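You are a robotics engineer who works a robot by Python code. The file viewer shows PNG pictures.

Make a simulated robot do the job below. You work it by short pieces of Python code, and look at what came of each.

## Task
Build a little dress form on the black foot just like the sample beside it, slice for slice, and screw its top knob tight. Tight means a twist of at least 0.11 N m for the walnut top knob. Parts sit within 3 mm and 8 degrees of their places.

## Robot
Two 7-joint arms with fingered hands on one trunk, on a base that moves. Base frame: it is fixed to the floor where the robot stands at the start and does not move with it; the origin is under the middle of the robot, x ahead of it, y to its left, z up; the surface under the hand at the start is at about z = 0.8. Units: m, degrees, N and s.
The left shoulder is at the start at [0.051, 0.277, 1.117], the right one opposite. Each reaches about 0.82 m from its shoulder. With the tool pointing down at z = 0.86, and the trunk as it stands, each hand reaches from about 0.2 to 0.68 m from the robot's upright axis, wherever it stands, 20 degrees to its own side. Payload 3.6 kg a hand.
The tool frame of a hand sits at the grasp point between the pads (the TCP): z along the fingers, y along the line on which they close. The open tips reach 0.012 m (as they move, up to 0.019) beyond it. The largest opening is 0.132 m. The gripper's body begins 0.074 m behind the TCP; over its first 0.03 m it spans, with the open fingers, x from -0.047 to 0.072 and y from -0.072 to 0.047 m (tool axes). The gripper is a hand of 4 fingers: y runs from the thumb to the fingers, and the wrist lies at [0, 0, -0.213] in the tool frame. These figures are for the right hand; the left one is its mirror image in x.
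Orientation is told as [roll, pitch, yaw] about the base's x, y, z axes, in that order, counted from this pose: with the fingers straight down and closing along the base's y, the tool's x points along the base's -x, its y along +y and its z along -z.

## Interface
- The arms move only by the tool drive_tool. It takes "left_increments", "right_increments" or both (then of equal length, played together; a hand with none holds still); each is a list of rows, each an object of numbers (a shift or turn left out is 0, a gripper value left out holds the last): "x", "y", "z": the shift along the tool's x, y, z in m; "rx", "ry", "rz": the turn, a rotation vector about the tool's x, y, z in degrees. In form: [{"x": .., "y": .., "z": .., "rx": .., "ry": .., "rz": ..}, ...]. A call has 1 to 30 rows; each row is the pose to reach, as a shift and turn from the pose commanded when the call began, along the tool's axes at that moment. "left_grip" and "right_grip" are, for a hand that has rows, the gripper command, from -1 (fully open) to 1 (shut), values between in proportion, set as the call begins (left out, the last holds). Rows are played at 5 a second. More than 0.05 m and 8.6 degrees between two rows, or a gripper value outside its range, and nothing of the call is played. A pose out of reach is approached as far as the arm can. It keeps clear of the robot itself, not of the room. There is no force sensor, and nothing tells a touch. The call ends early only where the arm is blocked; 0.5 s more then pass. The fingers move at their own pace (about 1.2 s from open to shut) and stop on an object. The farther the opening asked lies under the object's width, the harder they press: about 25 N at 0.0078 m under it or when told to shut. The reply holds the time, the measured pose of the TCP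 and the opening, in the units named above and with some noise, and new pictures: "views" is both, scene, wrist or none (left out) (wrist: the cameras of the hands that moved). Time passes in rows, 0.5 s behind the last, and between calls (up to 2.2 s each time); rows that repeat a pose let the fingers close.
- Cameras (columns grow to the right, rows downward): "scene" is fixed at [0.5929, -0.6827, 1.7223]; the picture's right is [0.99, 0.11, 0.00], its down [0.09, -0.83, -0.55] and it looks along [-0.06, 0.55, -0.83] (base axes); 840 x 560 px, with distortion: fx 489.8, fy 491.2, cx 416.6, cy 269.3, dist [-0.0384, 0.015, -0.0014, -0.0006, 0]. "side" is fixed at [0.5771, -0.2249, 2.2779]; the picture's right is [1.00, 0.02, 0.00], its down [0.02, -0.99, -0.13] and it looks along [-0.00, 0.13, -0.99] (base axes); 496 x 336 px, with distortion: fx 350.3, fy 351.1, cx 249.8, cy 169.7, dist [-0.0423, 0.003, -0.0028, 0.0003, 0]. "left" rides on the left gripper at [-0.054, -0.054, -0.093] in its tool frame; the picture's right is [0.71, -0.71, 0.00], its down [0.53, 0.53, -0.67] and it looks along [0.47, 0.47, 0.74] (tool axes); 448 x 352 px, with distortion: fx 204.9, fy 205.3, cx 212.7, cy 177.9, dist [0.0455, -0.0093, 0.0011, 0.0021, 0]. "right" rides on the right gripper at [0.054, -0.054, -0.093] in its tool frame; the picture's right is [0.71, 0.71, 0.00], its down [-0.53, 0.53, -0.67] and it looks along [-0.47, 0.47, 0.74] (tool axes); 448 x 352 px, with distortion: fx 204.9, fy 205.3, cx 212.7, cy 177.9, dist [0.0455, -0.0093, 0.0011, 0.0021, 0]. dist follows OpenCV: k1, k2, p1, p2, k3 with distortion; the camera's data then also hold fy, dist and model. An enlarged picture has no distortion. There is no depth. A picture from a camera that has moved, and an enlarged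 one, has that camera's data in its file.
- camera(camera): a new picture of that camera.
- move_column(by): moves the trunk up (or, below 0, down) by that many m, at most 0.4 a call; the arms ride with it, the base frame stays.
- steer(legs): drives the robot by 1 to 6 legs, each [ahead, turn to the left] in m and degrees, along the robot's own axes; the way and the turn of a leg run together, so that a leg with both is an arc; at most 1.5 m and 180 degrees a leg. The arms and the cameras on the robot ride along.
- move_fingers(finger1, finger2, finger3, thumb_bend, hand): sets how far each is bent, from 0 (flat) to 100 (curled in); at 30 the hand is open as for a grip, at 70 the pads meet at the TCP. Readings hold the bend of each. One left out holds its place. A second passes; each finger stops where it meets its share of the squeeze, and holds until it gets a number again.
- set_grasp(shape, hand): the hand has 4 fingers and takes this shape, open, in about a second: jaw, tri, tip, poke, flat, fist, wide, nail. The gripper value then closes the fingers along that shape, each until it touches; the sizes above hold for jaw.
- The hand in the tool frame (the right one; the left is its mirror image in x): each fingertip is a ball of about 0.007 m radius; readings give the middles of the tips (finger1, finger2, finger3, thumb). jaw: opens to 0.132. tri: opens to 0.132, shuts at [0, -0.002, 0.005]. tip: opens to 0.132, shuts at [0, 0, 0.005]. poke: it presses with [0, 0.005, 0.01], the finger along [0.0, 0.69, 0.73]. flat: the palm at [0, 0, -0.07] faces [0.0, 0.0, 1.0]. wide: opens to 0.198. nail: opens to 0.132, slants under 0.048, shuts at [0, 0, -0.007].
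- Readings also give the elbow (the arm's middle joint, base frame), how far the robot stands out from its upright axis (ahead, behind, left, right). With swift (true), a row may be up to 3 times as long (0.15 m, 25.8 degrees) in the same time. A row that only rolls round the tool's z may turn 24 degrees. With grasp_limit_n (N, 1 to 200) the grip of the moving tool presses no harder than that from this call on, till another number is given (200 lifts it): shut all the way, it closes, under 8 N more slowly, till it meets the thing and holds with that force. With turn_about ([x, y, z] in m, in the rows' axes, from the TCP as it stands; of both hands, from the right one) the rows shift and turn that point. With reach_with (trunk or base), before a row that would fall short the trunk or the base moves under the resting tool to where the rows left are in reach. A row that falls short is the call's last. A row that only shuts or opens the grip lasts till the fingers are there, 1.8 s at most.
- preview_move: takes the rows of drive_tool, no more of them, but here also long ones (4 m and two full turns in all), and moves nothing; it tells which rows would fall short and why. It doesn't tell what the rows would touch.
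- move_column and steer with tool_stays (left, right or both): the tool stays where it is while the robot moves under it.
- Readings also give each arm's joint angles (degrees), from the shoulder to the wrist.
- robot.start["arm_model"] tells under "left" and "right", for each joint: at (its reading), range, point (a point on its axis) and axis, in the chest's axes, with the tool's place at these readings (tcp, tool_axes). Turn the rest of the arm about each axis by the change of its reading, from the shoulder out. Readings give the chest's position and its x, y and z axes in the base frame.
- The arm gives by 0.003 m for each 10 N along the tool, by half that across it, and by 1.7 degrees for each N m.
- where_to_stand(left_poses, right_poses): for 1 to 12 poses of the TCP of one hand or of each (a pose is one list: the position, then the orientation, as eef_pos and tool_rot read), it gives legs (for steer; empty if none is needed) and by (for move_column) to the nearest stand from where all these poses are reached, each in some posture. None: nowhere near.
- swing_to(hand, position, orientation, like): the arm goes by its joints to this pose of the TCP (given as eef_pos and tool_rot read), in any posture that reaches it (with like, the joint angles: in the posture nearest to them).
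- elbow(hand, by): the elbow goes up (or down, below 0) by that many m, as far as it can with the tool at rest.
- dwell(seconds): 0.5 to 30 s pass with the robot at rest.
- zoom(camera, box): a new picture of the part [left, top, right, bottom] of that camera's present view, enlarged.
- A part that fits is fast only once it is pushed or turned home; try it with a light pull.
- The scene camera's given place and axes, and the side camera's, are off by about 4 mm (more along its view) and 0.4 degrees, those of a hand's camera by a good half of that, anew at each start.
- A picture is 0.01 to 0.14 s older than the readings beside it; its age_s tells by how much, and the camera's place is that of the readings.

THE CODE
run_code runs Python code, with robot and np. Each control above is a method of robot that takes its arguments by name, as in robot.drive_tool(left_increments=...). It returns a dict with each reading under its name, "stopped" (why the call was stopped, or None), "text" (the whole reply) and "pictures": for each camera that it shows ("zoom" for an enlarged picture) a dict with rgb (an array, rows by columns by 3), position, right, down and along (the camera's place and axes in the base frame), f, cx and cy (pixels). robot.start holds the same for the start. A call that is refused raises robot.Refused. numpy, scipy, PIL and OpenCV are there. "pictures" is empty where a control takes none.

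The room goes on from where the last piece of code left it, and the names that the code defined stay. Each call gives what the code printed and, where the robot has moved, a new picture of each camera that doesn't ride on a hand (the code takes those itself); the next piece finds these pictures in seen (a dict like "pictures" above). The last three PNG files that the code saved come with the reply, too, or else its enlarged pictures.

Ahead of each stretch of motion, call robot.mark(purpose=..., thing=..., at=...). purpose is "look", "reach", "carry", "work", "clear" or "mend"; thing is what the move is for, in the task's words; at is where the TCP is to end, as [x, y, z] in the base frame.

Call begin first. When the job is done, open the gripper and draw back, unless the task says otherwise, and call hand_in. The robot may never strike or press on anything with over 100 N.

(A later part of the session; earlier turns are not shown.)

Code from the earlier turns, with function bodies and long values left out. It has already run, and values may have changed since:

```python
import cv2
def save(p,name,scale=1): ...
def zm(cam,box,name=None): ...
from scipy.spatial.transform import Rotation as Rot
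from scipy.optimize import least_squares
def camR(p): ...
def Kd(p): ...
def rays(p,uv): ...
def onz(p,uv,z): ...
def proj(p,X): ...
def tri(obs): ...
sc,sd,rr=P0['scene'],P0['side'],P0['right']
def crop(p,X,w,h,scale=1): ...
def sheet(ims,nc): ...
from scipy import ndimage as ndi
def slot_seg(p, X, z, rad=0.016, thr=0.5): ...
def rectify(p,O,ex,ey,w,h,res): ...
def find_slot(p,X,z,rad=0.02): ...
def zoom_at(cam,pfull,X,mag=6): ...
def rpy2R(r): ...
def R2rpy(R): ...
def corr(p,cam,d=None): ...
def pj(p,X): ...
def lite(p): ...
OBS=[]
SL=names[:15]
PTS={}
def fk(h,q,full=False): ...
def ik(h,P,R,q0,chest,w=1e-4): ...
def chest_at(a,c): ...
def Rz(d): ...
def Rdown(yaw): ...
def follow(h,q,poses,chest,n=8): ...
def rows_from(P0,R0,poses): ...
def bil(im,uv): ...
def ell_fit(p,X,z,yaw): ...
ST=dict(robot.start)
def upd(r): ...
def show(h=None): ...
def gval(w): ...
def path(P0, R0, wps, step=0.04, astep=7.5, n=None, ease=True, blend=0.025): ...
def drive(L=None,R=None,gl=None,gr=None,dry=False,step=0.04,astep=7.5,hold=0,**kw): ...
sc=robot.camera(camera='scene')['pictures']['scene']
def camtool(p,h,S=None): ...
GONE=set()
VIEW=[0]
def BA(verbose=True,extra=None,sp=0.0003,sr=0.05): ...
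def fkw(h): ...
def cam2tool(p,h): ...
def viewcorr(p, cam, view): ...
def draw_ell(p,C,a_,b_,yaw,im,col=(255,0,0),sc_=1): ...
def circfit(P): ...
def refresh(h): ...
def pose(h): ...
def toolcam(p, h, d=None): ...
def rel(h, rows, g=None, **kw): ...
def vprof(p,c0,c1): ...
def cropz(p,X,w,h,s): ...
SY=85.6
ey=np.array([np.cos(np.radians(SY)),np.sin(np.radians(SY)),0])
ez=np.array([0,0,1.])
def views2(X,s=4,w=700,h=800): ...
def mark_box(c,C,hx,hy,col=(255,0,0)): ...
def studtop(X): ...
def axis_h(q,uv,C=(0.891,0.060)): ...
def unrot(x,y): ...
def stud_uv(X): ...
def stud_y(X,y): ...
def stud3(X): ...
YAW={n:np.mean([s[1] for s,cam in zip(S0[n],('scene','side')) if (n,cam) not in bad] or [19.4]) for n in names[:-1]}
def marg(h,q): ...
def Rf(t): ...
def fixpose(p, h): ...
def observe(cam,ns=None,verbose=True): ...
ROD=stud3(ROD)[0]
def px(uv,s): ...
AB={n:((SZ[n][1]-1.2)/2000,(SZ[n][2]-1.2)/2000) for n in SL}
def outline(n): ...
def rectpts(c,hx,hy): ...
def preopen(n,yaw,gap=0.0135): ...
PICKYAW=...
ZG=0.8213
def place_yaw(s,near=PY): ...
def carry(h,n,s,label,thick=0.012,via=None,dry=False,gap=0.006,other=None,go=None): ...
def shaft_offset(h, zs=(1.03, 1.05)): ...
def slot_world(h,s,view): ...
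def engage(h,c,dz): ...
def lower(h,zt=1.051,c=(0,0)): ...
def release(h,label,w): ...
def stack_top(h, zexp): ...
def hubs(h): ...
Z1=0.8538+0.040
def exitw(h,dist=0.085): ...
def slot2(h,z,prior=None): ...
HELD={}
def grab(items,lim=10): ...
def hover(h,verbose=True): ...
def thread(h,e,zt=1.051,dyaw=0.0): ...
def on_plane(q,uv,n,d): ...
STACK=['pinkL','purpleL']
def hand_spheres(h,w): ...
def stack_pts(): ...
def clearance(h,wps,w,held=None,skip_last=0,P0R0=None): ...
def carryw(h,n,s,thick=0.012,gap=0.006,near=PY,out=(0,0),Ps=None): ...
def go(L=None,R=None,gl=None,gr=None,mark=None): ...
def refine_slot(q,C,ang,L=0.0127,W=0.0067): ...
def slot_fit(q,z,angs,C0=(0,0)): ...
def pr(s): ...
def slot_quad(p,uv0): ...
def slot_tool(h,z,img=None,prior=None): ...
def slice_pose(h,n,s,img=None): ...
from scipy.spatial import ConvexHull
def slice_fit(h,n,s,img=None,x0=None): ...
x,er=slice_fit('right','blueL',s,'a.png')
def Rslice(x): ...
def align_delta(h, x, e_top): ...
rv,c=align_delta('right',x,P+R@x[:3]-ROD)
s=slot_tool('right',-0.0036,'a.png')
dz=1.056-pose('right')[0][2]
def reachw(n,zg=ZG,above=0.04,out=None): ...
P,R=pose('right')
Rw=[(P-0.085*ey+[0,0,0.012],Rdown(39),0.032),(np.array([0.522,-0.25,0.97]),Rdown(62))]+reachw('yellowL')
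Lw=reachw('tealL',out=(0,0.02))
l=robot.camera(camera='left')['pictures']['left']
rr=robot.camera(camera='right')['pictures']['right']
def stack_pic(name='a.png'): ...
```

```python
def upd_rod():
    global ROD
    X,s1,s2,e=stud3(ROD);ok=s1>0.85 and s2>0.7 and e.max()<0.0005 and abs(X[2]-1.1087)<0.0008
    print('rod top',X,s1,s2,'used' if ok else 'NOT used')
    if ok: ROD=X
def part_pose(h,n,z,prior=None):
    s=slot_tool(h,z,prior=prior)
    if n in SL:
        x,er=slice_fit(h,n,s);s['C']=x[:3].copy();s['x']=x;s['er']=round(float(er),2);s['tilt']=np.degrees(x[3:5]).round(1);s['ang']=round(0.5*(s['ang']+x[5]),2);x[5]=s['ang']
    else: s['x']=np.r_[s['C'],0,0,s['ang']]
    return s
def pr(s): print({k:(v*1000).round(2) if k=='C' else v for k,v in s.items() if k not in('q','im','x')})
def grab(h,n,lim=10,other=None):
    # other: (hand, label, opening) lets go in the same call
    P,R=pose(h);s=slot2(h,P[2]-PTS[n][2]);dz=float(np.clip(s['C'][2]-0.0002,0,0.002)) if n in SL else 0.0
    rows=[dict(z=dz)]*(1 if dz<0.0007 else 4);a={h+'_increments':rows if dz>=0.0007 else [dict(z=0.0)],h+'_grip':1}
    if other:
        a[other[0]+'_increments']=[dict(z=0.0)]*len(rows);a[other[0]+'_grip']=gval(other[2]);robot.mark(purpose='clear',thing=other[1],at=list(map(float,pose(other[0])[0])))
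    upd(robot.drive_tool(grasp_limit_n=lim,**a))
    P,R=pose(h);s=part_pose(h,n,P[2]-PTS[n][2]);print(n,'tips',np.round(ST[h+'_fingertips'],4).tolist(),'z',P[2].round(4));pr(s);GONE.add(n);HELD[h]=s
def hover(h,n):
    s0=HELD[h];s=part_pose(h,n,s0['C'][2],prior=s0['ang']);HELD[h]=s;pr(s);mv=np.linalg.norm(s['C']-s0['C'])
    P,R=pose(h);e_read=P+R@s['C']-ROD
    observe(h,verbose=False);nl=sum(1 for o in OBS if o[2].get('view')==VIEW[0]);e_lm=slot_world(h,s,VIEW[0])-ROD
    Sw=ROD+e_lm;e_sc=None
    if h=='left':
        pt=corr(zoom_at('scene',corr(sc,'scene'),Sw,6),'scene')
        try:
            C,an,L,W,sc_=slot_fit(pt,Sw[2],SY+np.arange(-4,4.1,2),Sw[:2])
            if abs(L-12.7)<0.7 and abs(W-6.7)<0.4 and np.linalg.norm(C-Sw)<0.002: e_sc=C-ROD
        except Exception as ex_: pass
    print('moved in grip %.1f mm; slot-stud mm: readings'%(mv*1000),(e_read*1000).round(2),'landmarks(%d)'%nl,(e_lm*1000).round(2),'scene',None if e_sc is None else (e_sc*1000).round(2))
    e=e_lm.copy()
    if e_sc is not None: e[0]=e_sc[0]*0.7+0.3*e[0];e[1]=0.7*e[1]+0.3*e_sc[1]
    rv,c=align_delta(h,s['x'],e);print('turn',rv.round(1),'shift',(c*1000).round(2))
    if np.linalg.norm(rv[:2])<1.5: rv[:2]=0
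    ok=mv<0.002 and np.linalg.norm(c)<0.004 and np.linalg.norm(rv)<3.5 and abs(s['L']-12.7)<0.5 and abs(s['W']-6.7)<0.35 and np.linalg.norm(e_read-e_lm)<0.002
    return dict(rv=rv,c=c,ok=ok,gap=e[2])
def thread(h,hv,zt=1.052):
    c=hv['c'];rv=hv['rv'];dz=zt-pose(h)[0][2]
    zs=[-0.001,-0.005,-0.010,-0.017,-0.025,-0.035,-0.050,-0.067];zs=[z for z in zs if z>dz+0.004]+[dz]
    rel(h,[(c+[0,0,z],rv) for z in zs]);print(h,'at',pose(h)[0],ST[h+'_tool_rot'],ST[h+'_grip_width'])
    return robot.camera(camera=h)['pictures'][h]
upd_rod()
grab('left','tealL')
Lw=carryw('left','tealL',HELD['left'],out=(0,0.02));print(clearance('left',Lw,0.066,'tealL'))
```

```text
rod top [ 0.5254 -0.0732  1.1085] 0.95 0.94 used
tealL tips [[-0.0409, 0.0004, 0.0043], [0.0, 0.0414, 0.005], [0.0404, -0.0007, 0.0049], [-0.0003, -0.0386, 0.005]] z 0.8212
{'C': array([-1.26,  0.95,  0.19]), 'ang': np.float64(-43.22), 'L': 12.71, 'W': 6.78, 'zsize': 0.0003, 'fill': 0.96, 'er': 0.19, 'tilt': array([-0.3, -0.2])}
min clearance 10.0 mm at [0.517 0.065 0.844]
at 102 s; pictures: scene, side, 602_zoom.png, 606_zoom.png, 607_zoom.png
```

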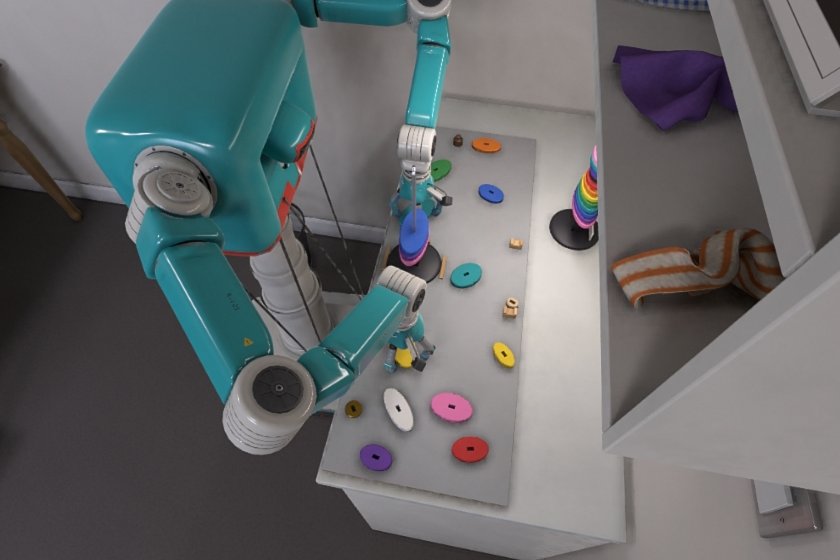

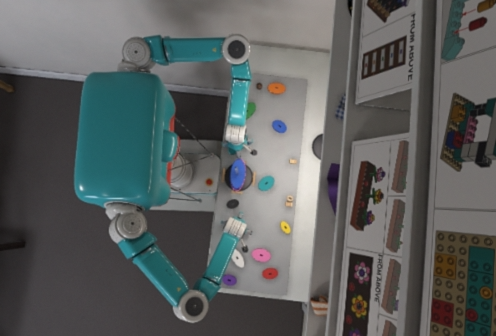

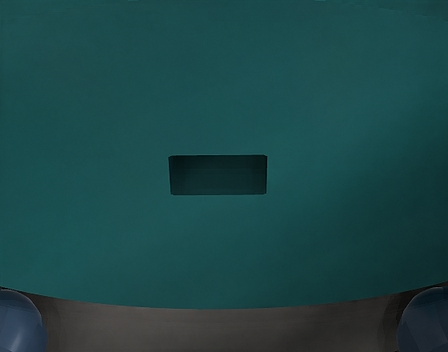

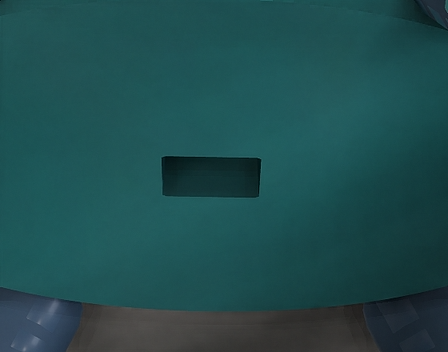

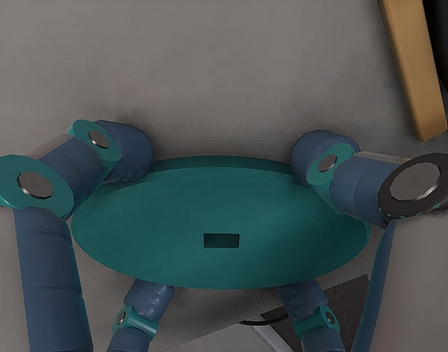

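```python
go(Lw,mark=('carry','large teal slice',[ROD[0],ROD[1],1.052]))
hv=hover('left','tealL');save(HELD['left']['im'],'a.png')
if hv['ok']: save(thread('left',hv),'b.png',2)
```

```text
left [0.5259, -0.0748, 1.1252] [0.1, 0.1, 42.4] w 0.065 jaw bend [50.0, 50.0, 50.0, 51.0] q [120.9, 19.3, -84.0, 81.3, -59.1, 83.4, 36.3]
right [0.5227, -0.2824, 0.8227] [0.0, 0.0, 71.8] w 0.0761 jaw bend [47.0, 47.0, 47.0, 46.0] q [59.3, 66.0, -81.9, 118.2, 70.6, -69.7, -93.9]
t 105.8 stopped None base [0.1597, -0.0037, -0.1] chest [0.1628, -0.0002, 1.1825]
{'C': array([-1.55,  0.77, -0.26]), 'ang': np.float64(-43.03), 'L': 12.69, 'W': 6.72, 'zsize': 0.0001, 'fill': 0.96, 'er': 0.2, 'tilt': array([-0.3, -0.1])}
moved in grip 0.6 mm; slot-stud mm: readings [ 1.05 -0.79 17.31] landmarks(2) [ 0.66 -0.45 17.31] scene [ 0.29 -1.35 17.31]
turn [-0.3 -0.3  0.2] shift [-0.4   0.71  0.  ]
left at [ 0.5268 -0.0739  1.052 ] [0.0, 0.2, 42.9] 0.065
at 108 s; pictures: scene, side, a.png, b.png
```

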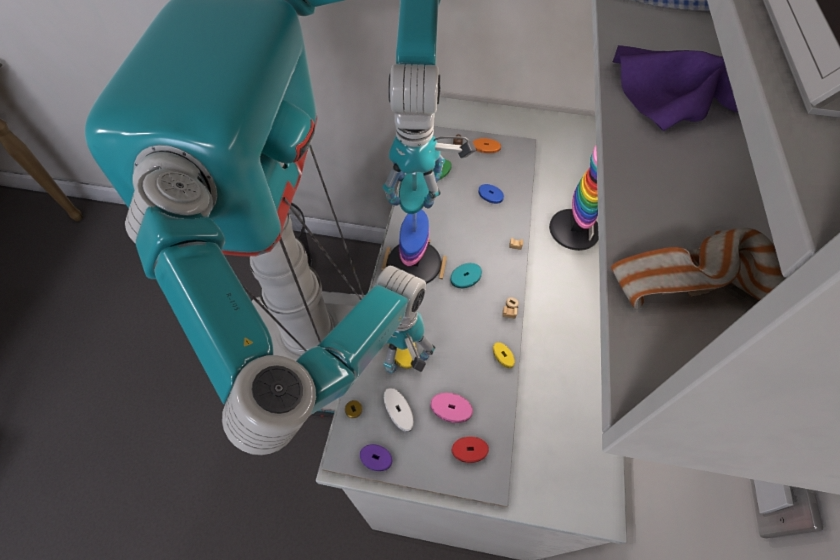

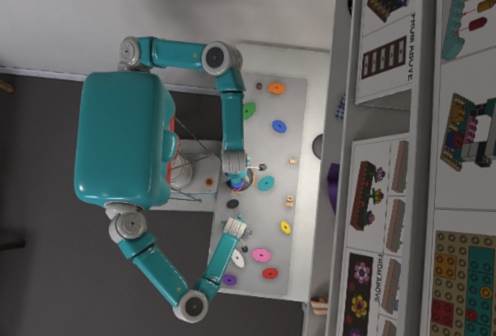

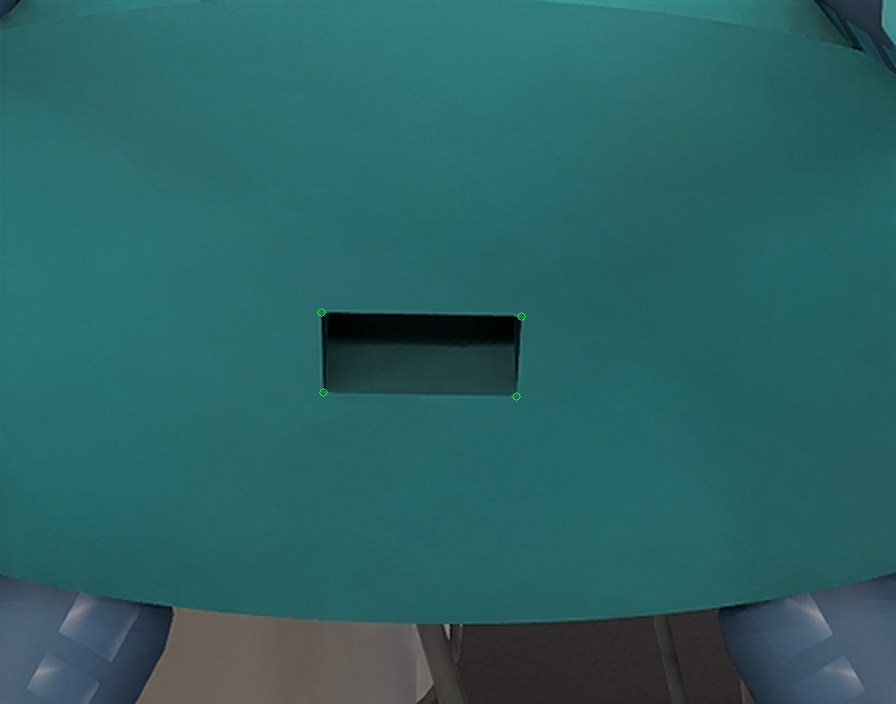

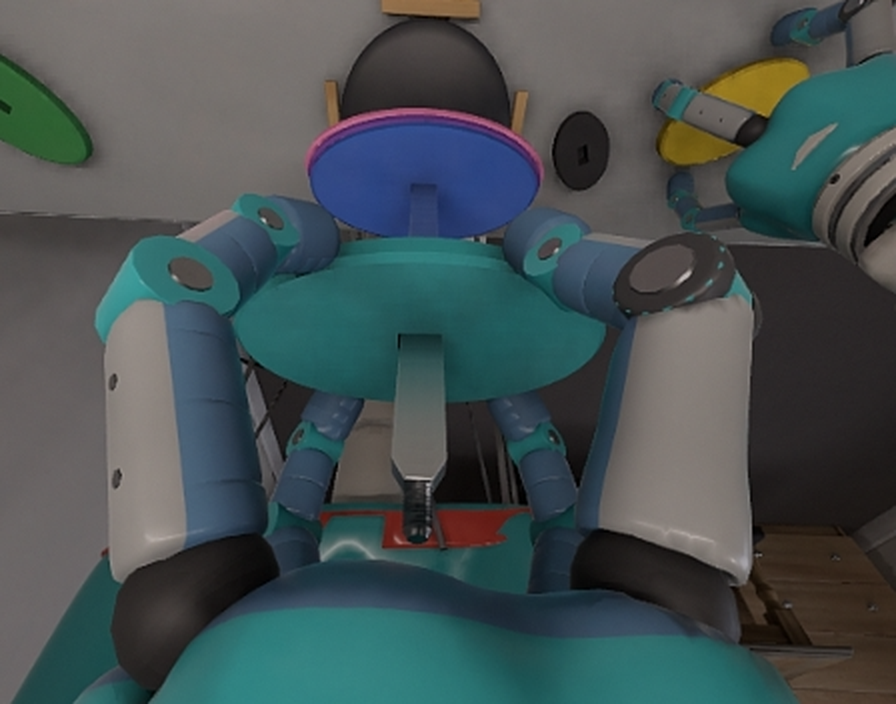

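```python
release('left','large teal slice',0.082);STACK.append('tealL')
Lw=exitw('left')+[(np.array([0.545,0.16,0.94]),Rdown(10))]+reachw('green');print(clearance('left',Lw,0.082))
go(Lw,mark=('reach','green slice',Lw[-1][0]));print(pose('left')[0]-Lw[-1][0])
upd_rod();stack_pic('a.png')
assert np.linalg.norm(pose('left')[0]-Lw[-1][0])<0.003
grab('left','green')
Lw=carryw('left','green',HELD['left']);print(clearance('left',Lw,0.064,'green'))
go(Lw,mark=('carry','green slice',[ROD[0],ROD[1],1.052]))
hv=hover('left','green')
if hv['ok']: save(thread('left',hv),'b.png',2)
else: save(HELD['left']['im'],'b.png')
```

```text
min clearance 14.9 mm at [ 0.527 -0.068  1.053]
left [0.5518, 0.2082, 0.8227] [0.1, -0.1, 1.7] w 0.0816 jaw bend [45.0, 46.0, 45.0, 45.0] q [84.3, 51.2, -107.3, 110.8, -99.7, 55.8, -9.9]
right [0.5234, -0.283, 0.8232] [0.0, 0.0, 71.8] w 0.0764 jaw bend [47.0, 47.0, 47.0, 46.0] q [59.5, 66.2, -81.7, 118.5, 70.9, -69.9, -93.8]
t 113.4 stopped None base [0.1597, -0.0037, -0.1] chest [0.1633, 0.0009, 1.181]
[ 0.001  -0.0004  0.0012]
rod top [ 0.5254 -0.0737  1.1086] 0.88 0.92 used
green tips [[-0.0378, 0.0002, 0.0053], [0.0003, 0.0385, 0.0046], [0.0387, -0.0007, 0.0058], [-0.0001, -0.0382, 0.0053]] z 0.8217
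{'C': array([ 0.03, -0.21,  0.6 ]), 'ang': np.float64(-44.49), 'L': 12.78, 'W': 6.77, 'zsize': 0.0005, 'fill': 0.98, 'er': 0.17, 'tilt': array([ 0.5, -0.7])}
min clearance 18.5 mm at [ 0.53  -0.026  1.14 ]
left [0.5241, -0.0723, 1.1283] [0.0, 0.2, 40.8] w 0.0 jaw bend [69.0, 70.0, 70.0, 70.0] q [122.5, 20.0, -85.6, 81.9, -57.1, 82.2, 33.9]
right [0.5233, -0.2827, 0.8229] [0.2, 0.2, 71.7] w 0.0757 jaw bend [47.0, 47.0, 47.0, 46.0] q [59.4, 66.1, -81.8, 118.4, 70.9, -69.8, -93.9]
t 118.2 stopped None base [0.1597, -0.0037, -0.1] chest [0.1631, -0.0003, 1.1811]
{'C': array([3.7 , 4.61, 5.89]), 'ang': np.float64(15.5), 'L': 22.43, 'W': 17.3, 'zsize': -0.0463, 'fill': 0.38, 'er': 0.26, 'tilt': array([-8.1, -0.5])}
moved in grip 8.0 mm; slot-stud mm: readings [-7.36  1.54 13.71] landmarks(1) [-7.59  1.84 13.74] scene None
turn [-3.  -7.8 60.3] shift [4.71 3.62 0.  ]
at 118 s; pictures: scene, side, a.png, b.png
```

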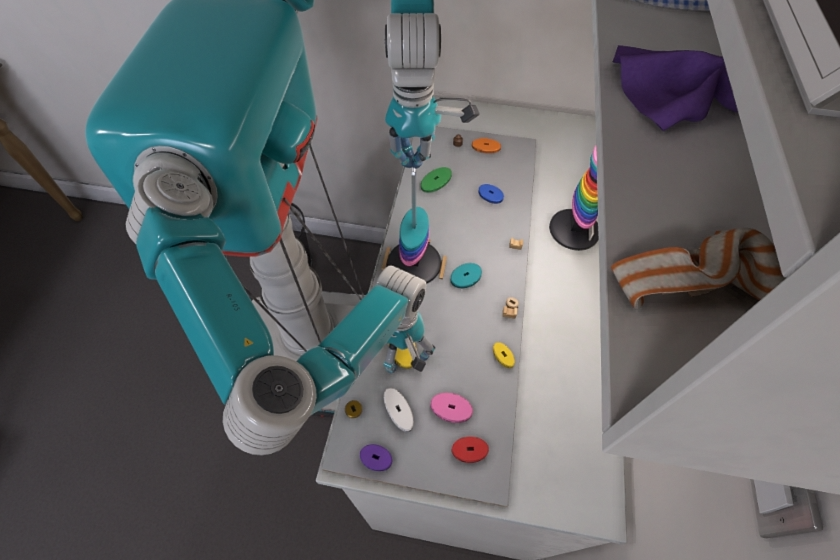

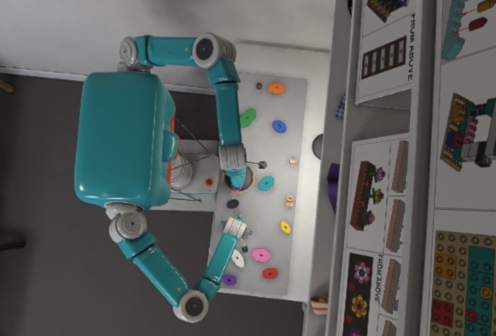

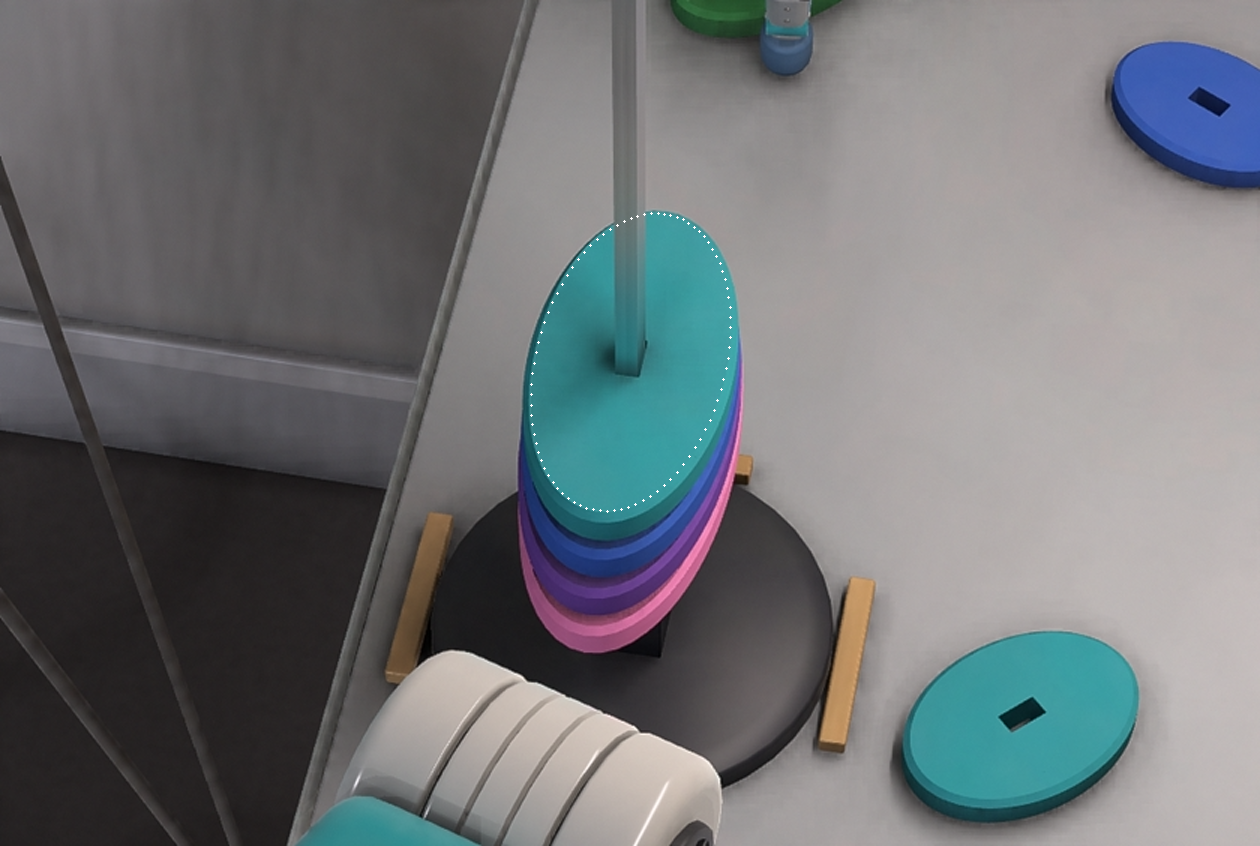

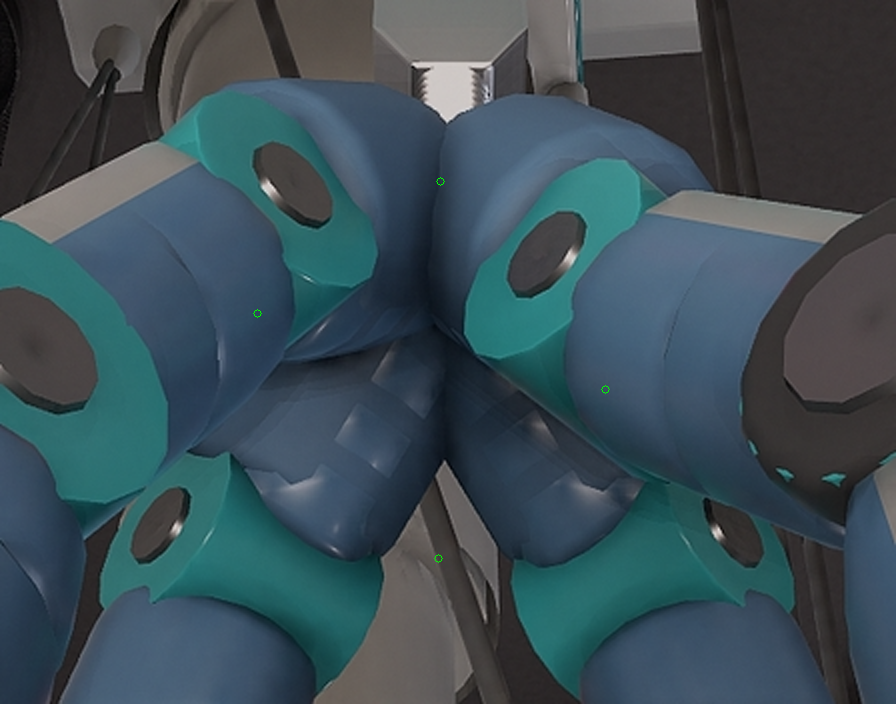

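```python
def relocate(n,uv=None,X=None):
    X=onz(corr(sc,'scene'),[uv],PTS['pinkL'][2])[0] if X is None else X;out=[]
    for cam,pf in (('scene',sc),('side',sd)):
        p=corr(zoom_at(cam,corr(pf,cam),X,6),cam);s=find_slot(p,X,X[2]);out.append((s,p));print(n,cam,s)
    return out
o=relocate('green',(436,179));print('was',PTS['green'],YAW['green'])
save(o[0][1],'a.png',1.5)
for n in ('blueS','orange'): relocate(n,X=PTS[n]);print(PTS[n])
```

```text
green scene (array([0.5545, 0.1795, 0.8205]), 50.946868896484375, 12.959793090820312, 6.9919883728027346)
green side (array([0.5547, 0.1796, 0.8205]), 51.34019470214844, 13.040509033203126, 7.090289306640625)
was [0.5505 0.2083 0.8205] 46.6
blueS scene (array([0.6923, 0.1463, 0.8205]), -33.69007110595703, 12.924514770507812, 7.0446922302246096)
blueS side (array([0.6923, 0.1463, 0.8205]), -33.17851257324219, 13.18870849609375, 7.139994812011719)
[0.6924 0.1464 0.8205]
orange scene (array([0.6773, 0.3147, 0.8205]), -3.4165802001953125, 12.997752380371093, 7.011396026611328)
orange side (array([0.6772, 0.3149, 0.8205]), -3.1798324584960938, 13.107565307617188, 7.089068603515625)
[0.6773 0.3148 0.8205]
at 118 s; pictures: a.png
```

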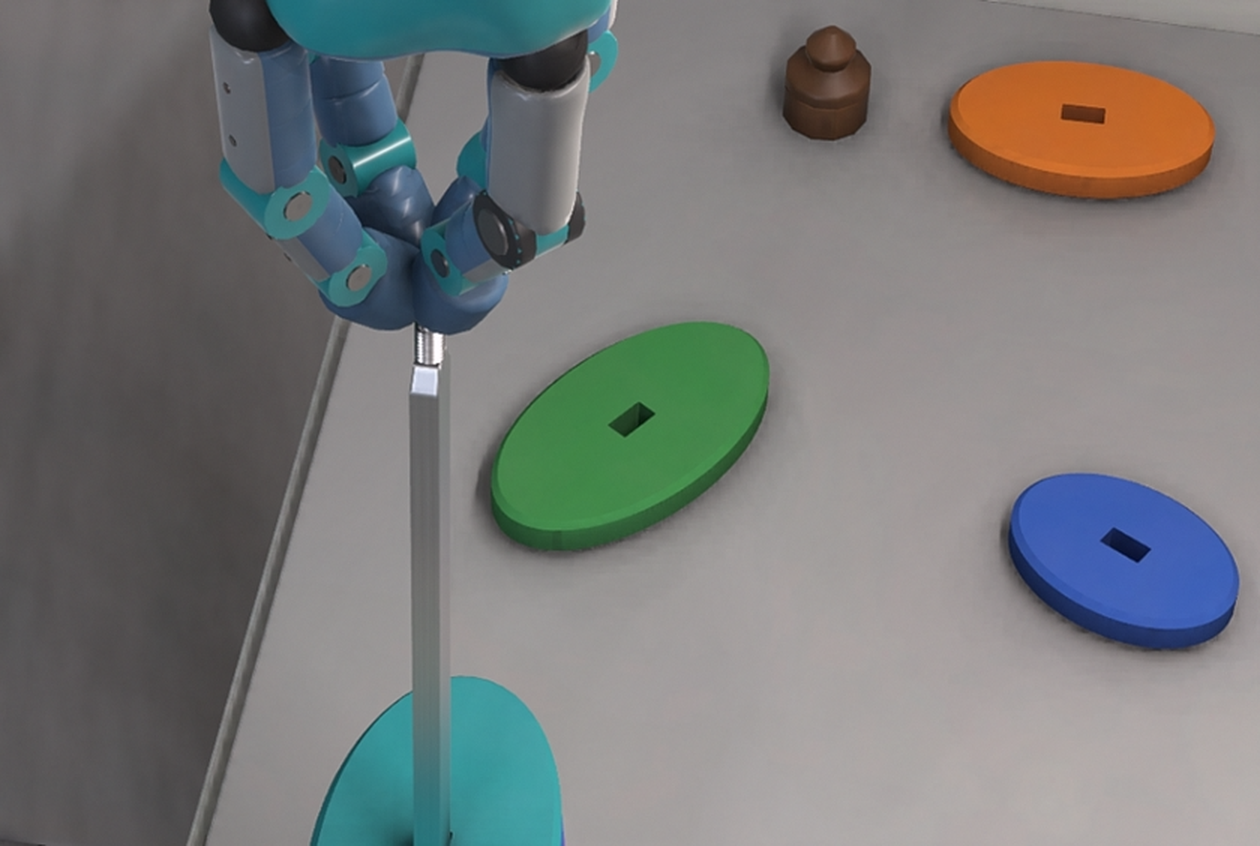

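```python
OBS[:]=[(('green_old',)+o[1:]) if o[0]=='green' else o for o in OBS];PTS['green_old']=PTS['green'].copy()
PTS['green']=np.array([0.5546,0.1795,0.8205]);YAW['green']=51.1;PICKYAW['green']=6.1;GONE.discard('green')
P,R=pose('left')
Lw=[(P+0.09*ey+[0,0,0.004],R,0.035)]+reachw('green',zg=0.8200);print(clearance('left',Lw,0.082))
go(Lw,gl=gval(0.082),mark=('mend','green slice',Lw[-1][0]));print(pose('left')[0]-Lw[-1][0],ST['left_fingertips'])
s=part_pose('left','green',0.0);pr(s)
def state(h,n,z=0.0):
    s=part_pose(h,n,z);print('t',ST['time_s'],'z',pose(h)[0][2].round(4),'w',ST[h+'_grip_width'],'tips',np.round(ST[h+'_fingertips'],4).tolist());pr(s);return s
rel('left',[([0,0,0],)],g=1,grasp_limit_n=7);state('left','green');p1=zm('left',[100,60,324,236])
upd(robot.dwell(seconds=0.6));state('left','green')
rel('left',[([0,0,0.006],),([0,0,0.015],)]);HELD['left']=state('left','green');p2=zm('left',[100,60,324,236])
save(np.hstack([p1['rgb'],p2['rgb']]),'a.png',2)
```

```text
min clearance 26.8 mm at [ 0.526 -0.043  1.13 ]
left [0.5547, 0.1801, 0.8234] [0.1, -0.2, 6.3] w 0.0819 jaw bend [45.0, 45.0, 45.0, 45.0] q [85.6, 46.3, -107.2, 108.5, -98.8, 55.9, -2.6]
right [0.5233, -0.2829, 0.823] [0.0, 0.0, 71.7] w 0.0761 jaw bend [47.0, 47.0, 47.0, 46.0] q [59.5, 66.2, -81.7, 118.5, 70.9, -69.8, -93.8]
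t 121.7 stopped None base [0.1597, -0.0037, -0.1] chest [0.1632, 0.0002, 1.1807]
[-0.0002  0.0004  0.002 ] [[-0.0478, -0.0004, 0.0052], [-0.0001, 0.0466, 0.0045], [0.0472, 0.0006, 0.0053], [0.0, -0.0474, 0.005]]
{'C': array([-0.25, -0.18,  0.92]), 'ang': np.float64(-44.7), 'L': 12.54, 'W': 6.66, 'zsize': 0.001, 'fill': 0.98, 'er': 0.08, 'tilt': array([ 0.1, -0. ])}
t 123.2 z 0.8218 w 0.0612 tips [[-0.0372, -0.0011, 0.0052], [0.0002, 0.0402, 0.0051], [0.0406, -0.0004, 0.0047], [0.0005, -0.0347, 0.0052]]
{'C': array([-0.08,  2.63,  0.69]), 'ang': np.float64(-42.65), 'L': 12.61, 'W': 6.69, 'zsize': 0.0005, 'fill': 0.96, 'er': 0.14, 'tilt': array([ 0.2, -0.2])}
t 123.8 z 0.8217 w 0.0609 tips [[-0.0372, -0.0011, 0.0052], [0.0002, 0.0402, 0.0051], [0.0406, -0.0004, 0.0047], [0.0005, -0.0347, 0.0052]]
{'C': array([-0.08,  2.53,  0.44]), 'ang': np.float64(-42.89), 'L': 12.63, 'W': 6.72, 'zsize': 0.0002, 'fill': 0.96, 'er': 0.15, 'tilt': array([ 0.1, -0.2])}
t 124.6 z 0.8356 w 0.0605 tips [[-0.0372, -0.0011, 0.0052], [0.0002, 0.0402, 0.0051], [0.0406, -0.0004, 0.0047], [0.0005, -0.0347, 0.0052]]
{'C': array([2.65, 5.48, 1.91]), 'ang': np.float64(-40.76), 'L': 12.61, 'W': 6.72, 'zsize': 0.0003, 'fill': 0.95, 'er': 0.32, 'tilt': array([ 3.3, -5.4])}
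at 125 s; pictures: scene, side, a.png
```

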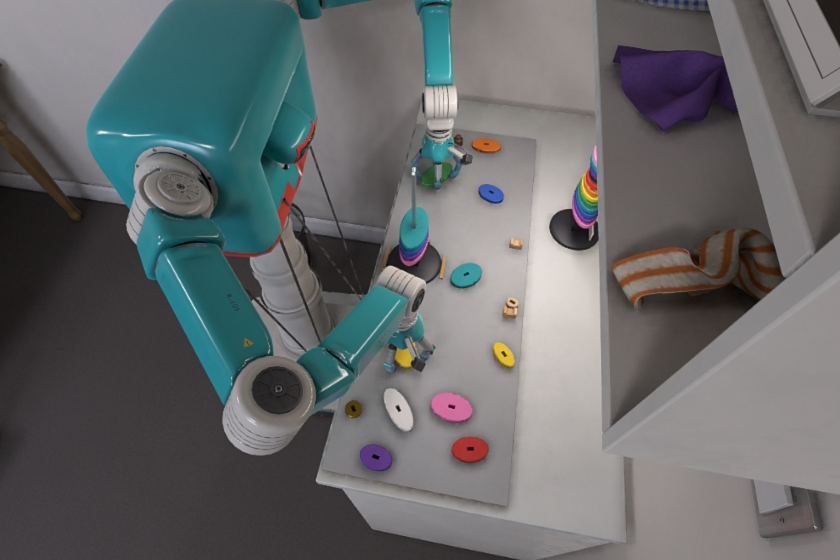

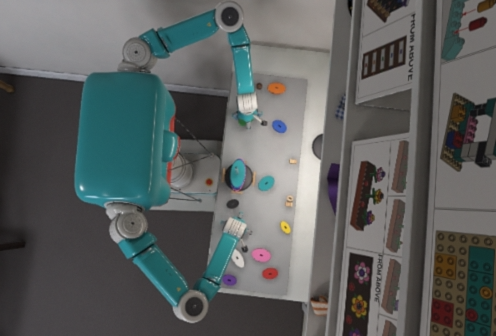

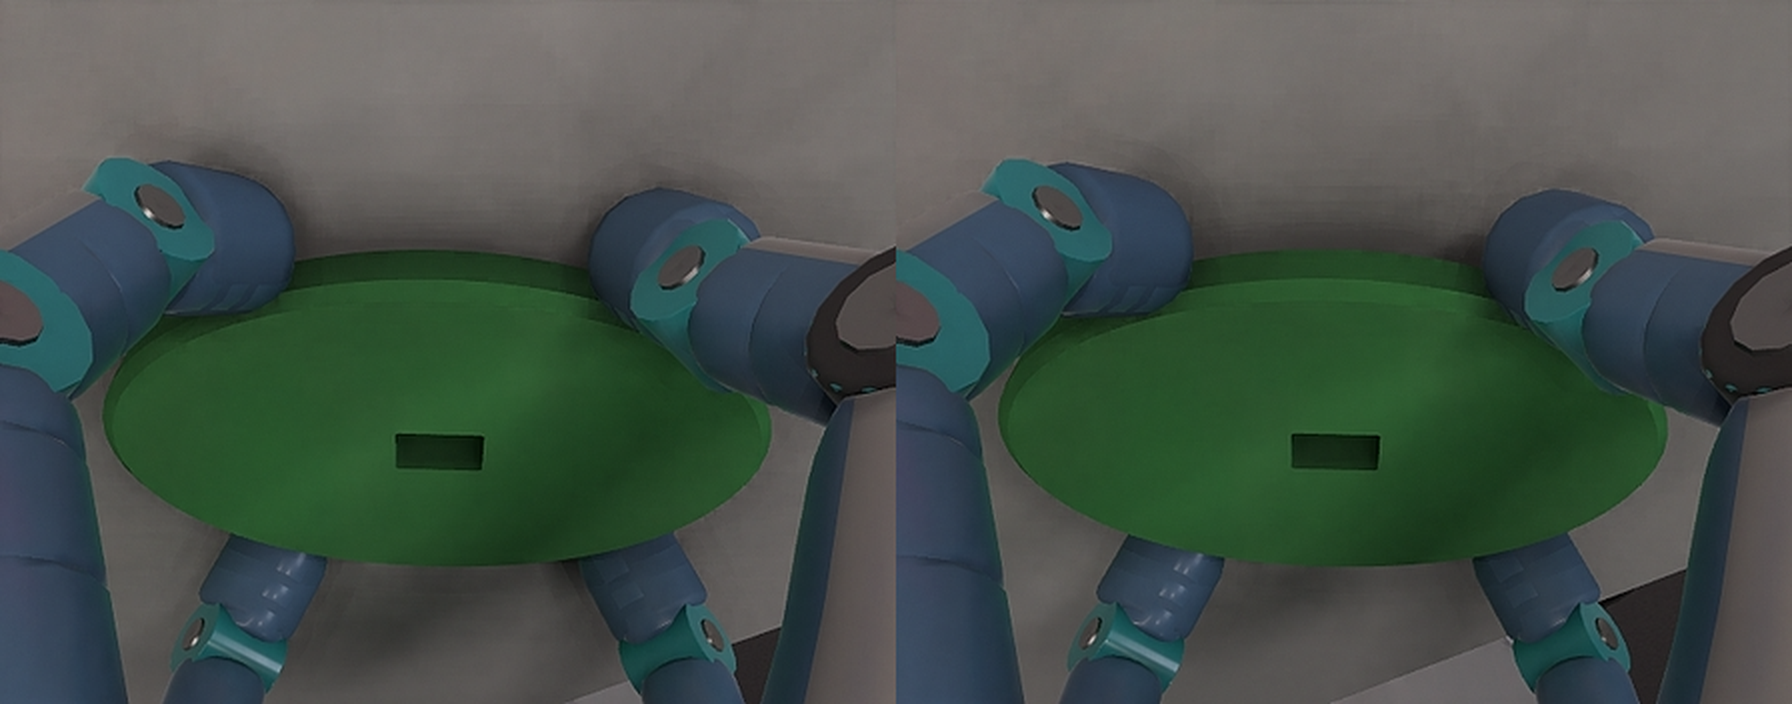

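```python
def slice_fit(h,n,s,img=None,x0=None):
    p=zm(h,[100,20,324,240]);q=toolcam(p,h);a,b=AB[n];f0=ndi.gaussian_filter(p['rgb'].astype(float),(0.6,0.6,0))+12
    lf=np.log(f0);ch=lf-lf.mean(2,keepdims=True);f=np.dstack([ch*1.5,lf.mean(2)*(1.0 if n in('black','white') else 0.35)])
    t=np.linspace(0,2*np.pi,120,endpoint=False)
    M=np.vstack([np.c_[(a-da)*np.cos(t),(b-da)*np.sin(t),0*t+dz] for dz,da in((0,0.002),(0.002,0),(0.010,0))])
    Sq=np.array([[sx*0.00635,sy*0.00335,0] for sx,sy in((1,1),(1,-1),(-1,-1),(-1,1))])
    o=s['q']['position'];ray=(s['C']-o)/(s['C'][2]-o[2])
    def full(y): return np.r_[o+ray*(y[0]-o[2]),y[1],y[2],y[3]]
    def T(x,X): return Rot.from_rotvec([x[3],x[4],0]).apply(X@Rz(x[5]).T)+x[:3]
    y=np.array([s['C'][2],0,0,s['ang']])
    for rng in (7,4,2,2):
        U=pj(q,T(full(y),M));hv=ConvexHull(U).vertices;Hh=U[hv];tg=np.roll(Hh,-1,0)-np.roll(Hh,1,0);N=np.c_[tg[:,1],-tg[:,0]];N/=np.linalg.norm(N,axis=1,keepdims=True)
        ss=np.arange(-rng-1,rng+1.01,0.25);g=np.linalg.norm(np.gradient(bil(f,Hh[:,None]+ss[None,:,None]*N[:,None]),axis=1),axis=2);j=g[:,4:-4].argmax(1)+4
        E=Hh+ss[j][:,None]*N;w=np.clip(g[np.arange(len(j)),j]/0.04,0,1)
        def res(y): return np.r_[w*((pj(q,T(full(y),M[hv]))-E)*N).sum(1),(y[3]-s['ang'])*0.3,y[1]*5,y[2]*5]
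        r=least_squares(res,y,x_scale=[.001,.01,.01,.5],loss='cauchy',f_scale=max(0.4,rng/4));y=r.x
    x=full(y)
    im=cv2.resize(p['rgb'],None,fx=2.5,fy=2.5,interpolation=cv2.INTER_CUBIC)
    for u,v in pj(q,T(x,np.vstack([M[::3],Sq]))): cv2.circle(im,(int(2.5*u+1),int(2.5*v+1)),1,(255,255,255) if n!='white' else (255,0,0),-1)
    s['im2']=im
    if img: save(im,img)
    return x,np.median(np.abs(r.fun))
def pr(s): print({k:(v*1000).round(2) if k=='C' else v for k,v in s.items() if k not in('q','im','im2','x')})
HELD['left']=state('left','green');save(HELD['left']['im2'],'a.png');save(HELD['left']['im'],'b.png')
```

```text
t 124.6 z 0.8356 w 0.0605 tips [[-0.0372, -0.0011, 0.0052], [0.0002, 0.0402, 0.0051], [0.0406, -0.0004, 0.0047], [0.0005, -0.0347, 0.0052]]
{'C': array([-0.13,  2.6 ,  0.67]), 'ang': np.float64(-42.97), 'L': 12.6, 'W': 6.71, 'zsize': 0.0004, 'fill': 0.95, 'er': 0.22, 'tilt': array([ 0.1, -0.3])}
at 125 s; pictures: a.png, b.png
```

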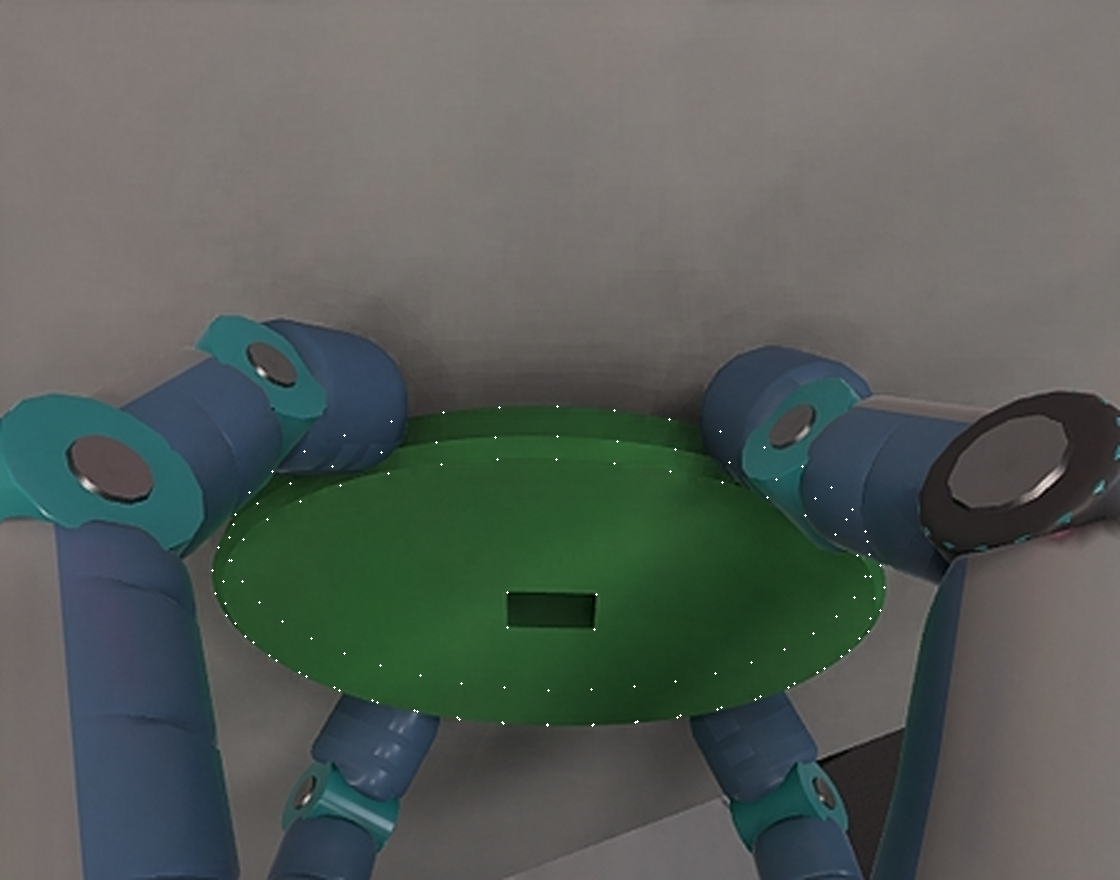

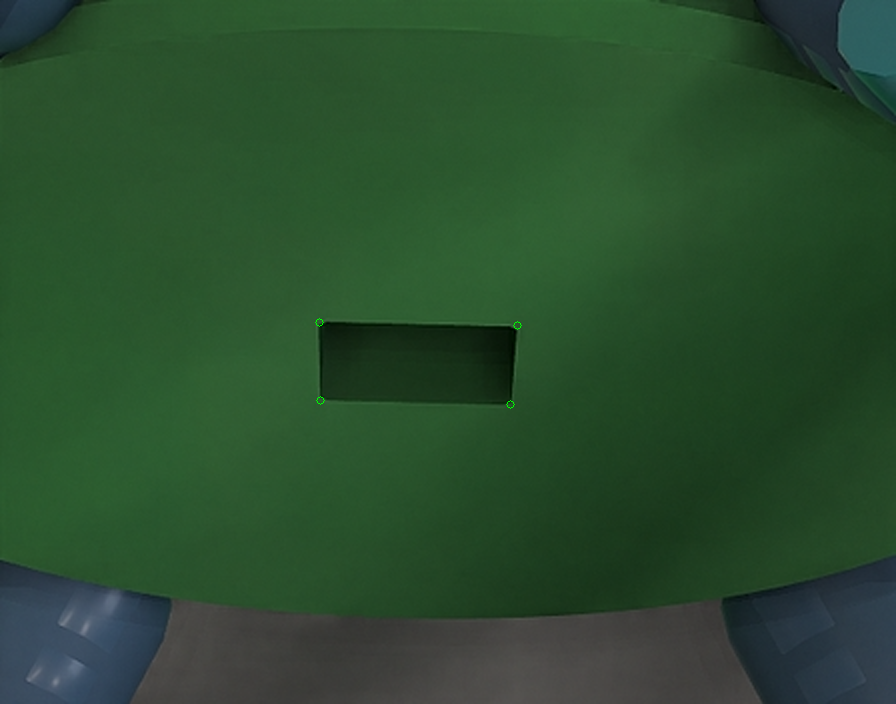

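```python
GONE.add('green')
Lw=carryw('left','green',HELD['left'])[1:];print(clearance('left',Lw,0.061,'green'))
go(Lw,mark=('carry','green slice',[ROD[0],ROD[1],1.052]))
assert ST['left_grip_width']>0.05
hv=hover('left','green');save(HELD['left']['im2'],'a.png')
if hv['ok']: save(thread('left',hv),'b.png',2)
```

```text
min clearance 18.5 mm at [ 0.532 -0.029  1.14 ]
left [0.527, -0.0767, 1.1275] [0.1, 0.0, 42.5] w 0.0602 jaw bend [52.0, 50.0, 50.0, 53.0] q [122.6, 19.2, -85.9, 80.4, -57.0, 82.5, 35.0]
right [0.5233, -0.283, 0.8229] [0.0, 0.1, 71.7] w 0.0761 jaw bend [47.0, 47.0, 47.0, 46.0] q [59.4, 66.1, -81.8, 118.4, 70.8, -69.8, -93.8]
t 127.8 stopped None base [0.1597, -0.0037, -0.1] chest [0.1635, 0.0004, 1.1819]
{'C': array([-0.74,  2.19, -0.04]), 'ang': np.float64(-42.75), 'L': 12.79, 'W': 6.73, 'zsize': 0.0001, 'fill': 0.95, 'er': 0.34, 'tilt': array([-0.1, -0. ])}
moved in grip 1.0 mm; slot-stud mm: readings [ 0.52 -1.09 17.99] landmarks(1) [ 0.16 -0.59 18.04] scene [ 0.84 -1.32 18.04]
turn [-0.1 -0.1  0.4] shift [-0.62  0.82  0.  ]
left at [ 0.5258 -0.0757  1.0514] [0.1, 0.0, 42.9] 0.0602
at 130 s; pictures: scene, side, a.png, b.png
```

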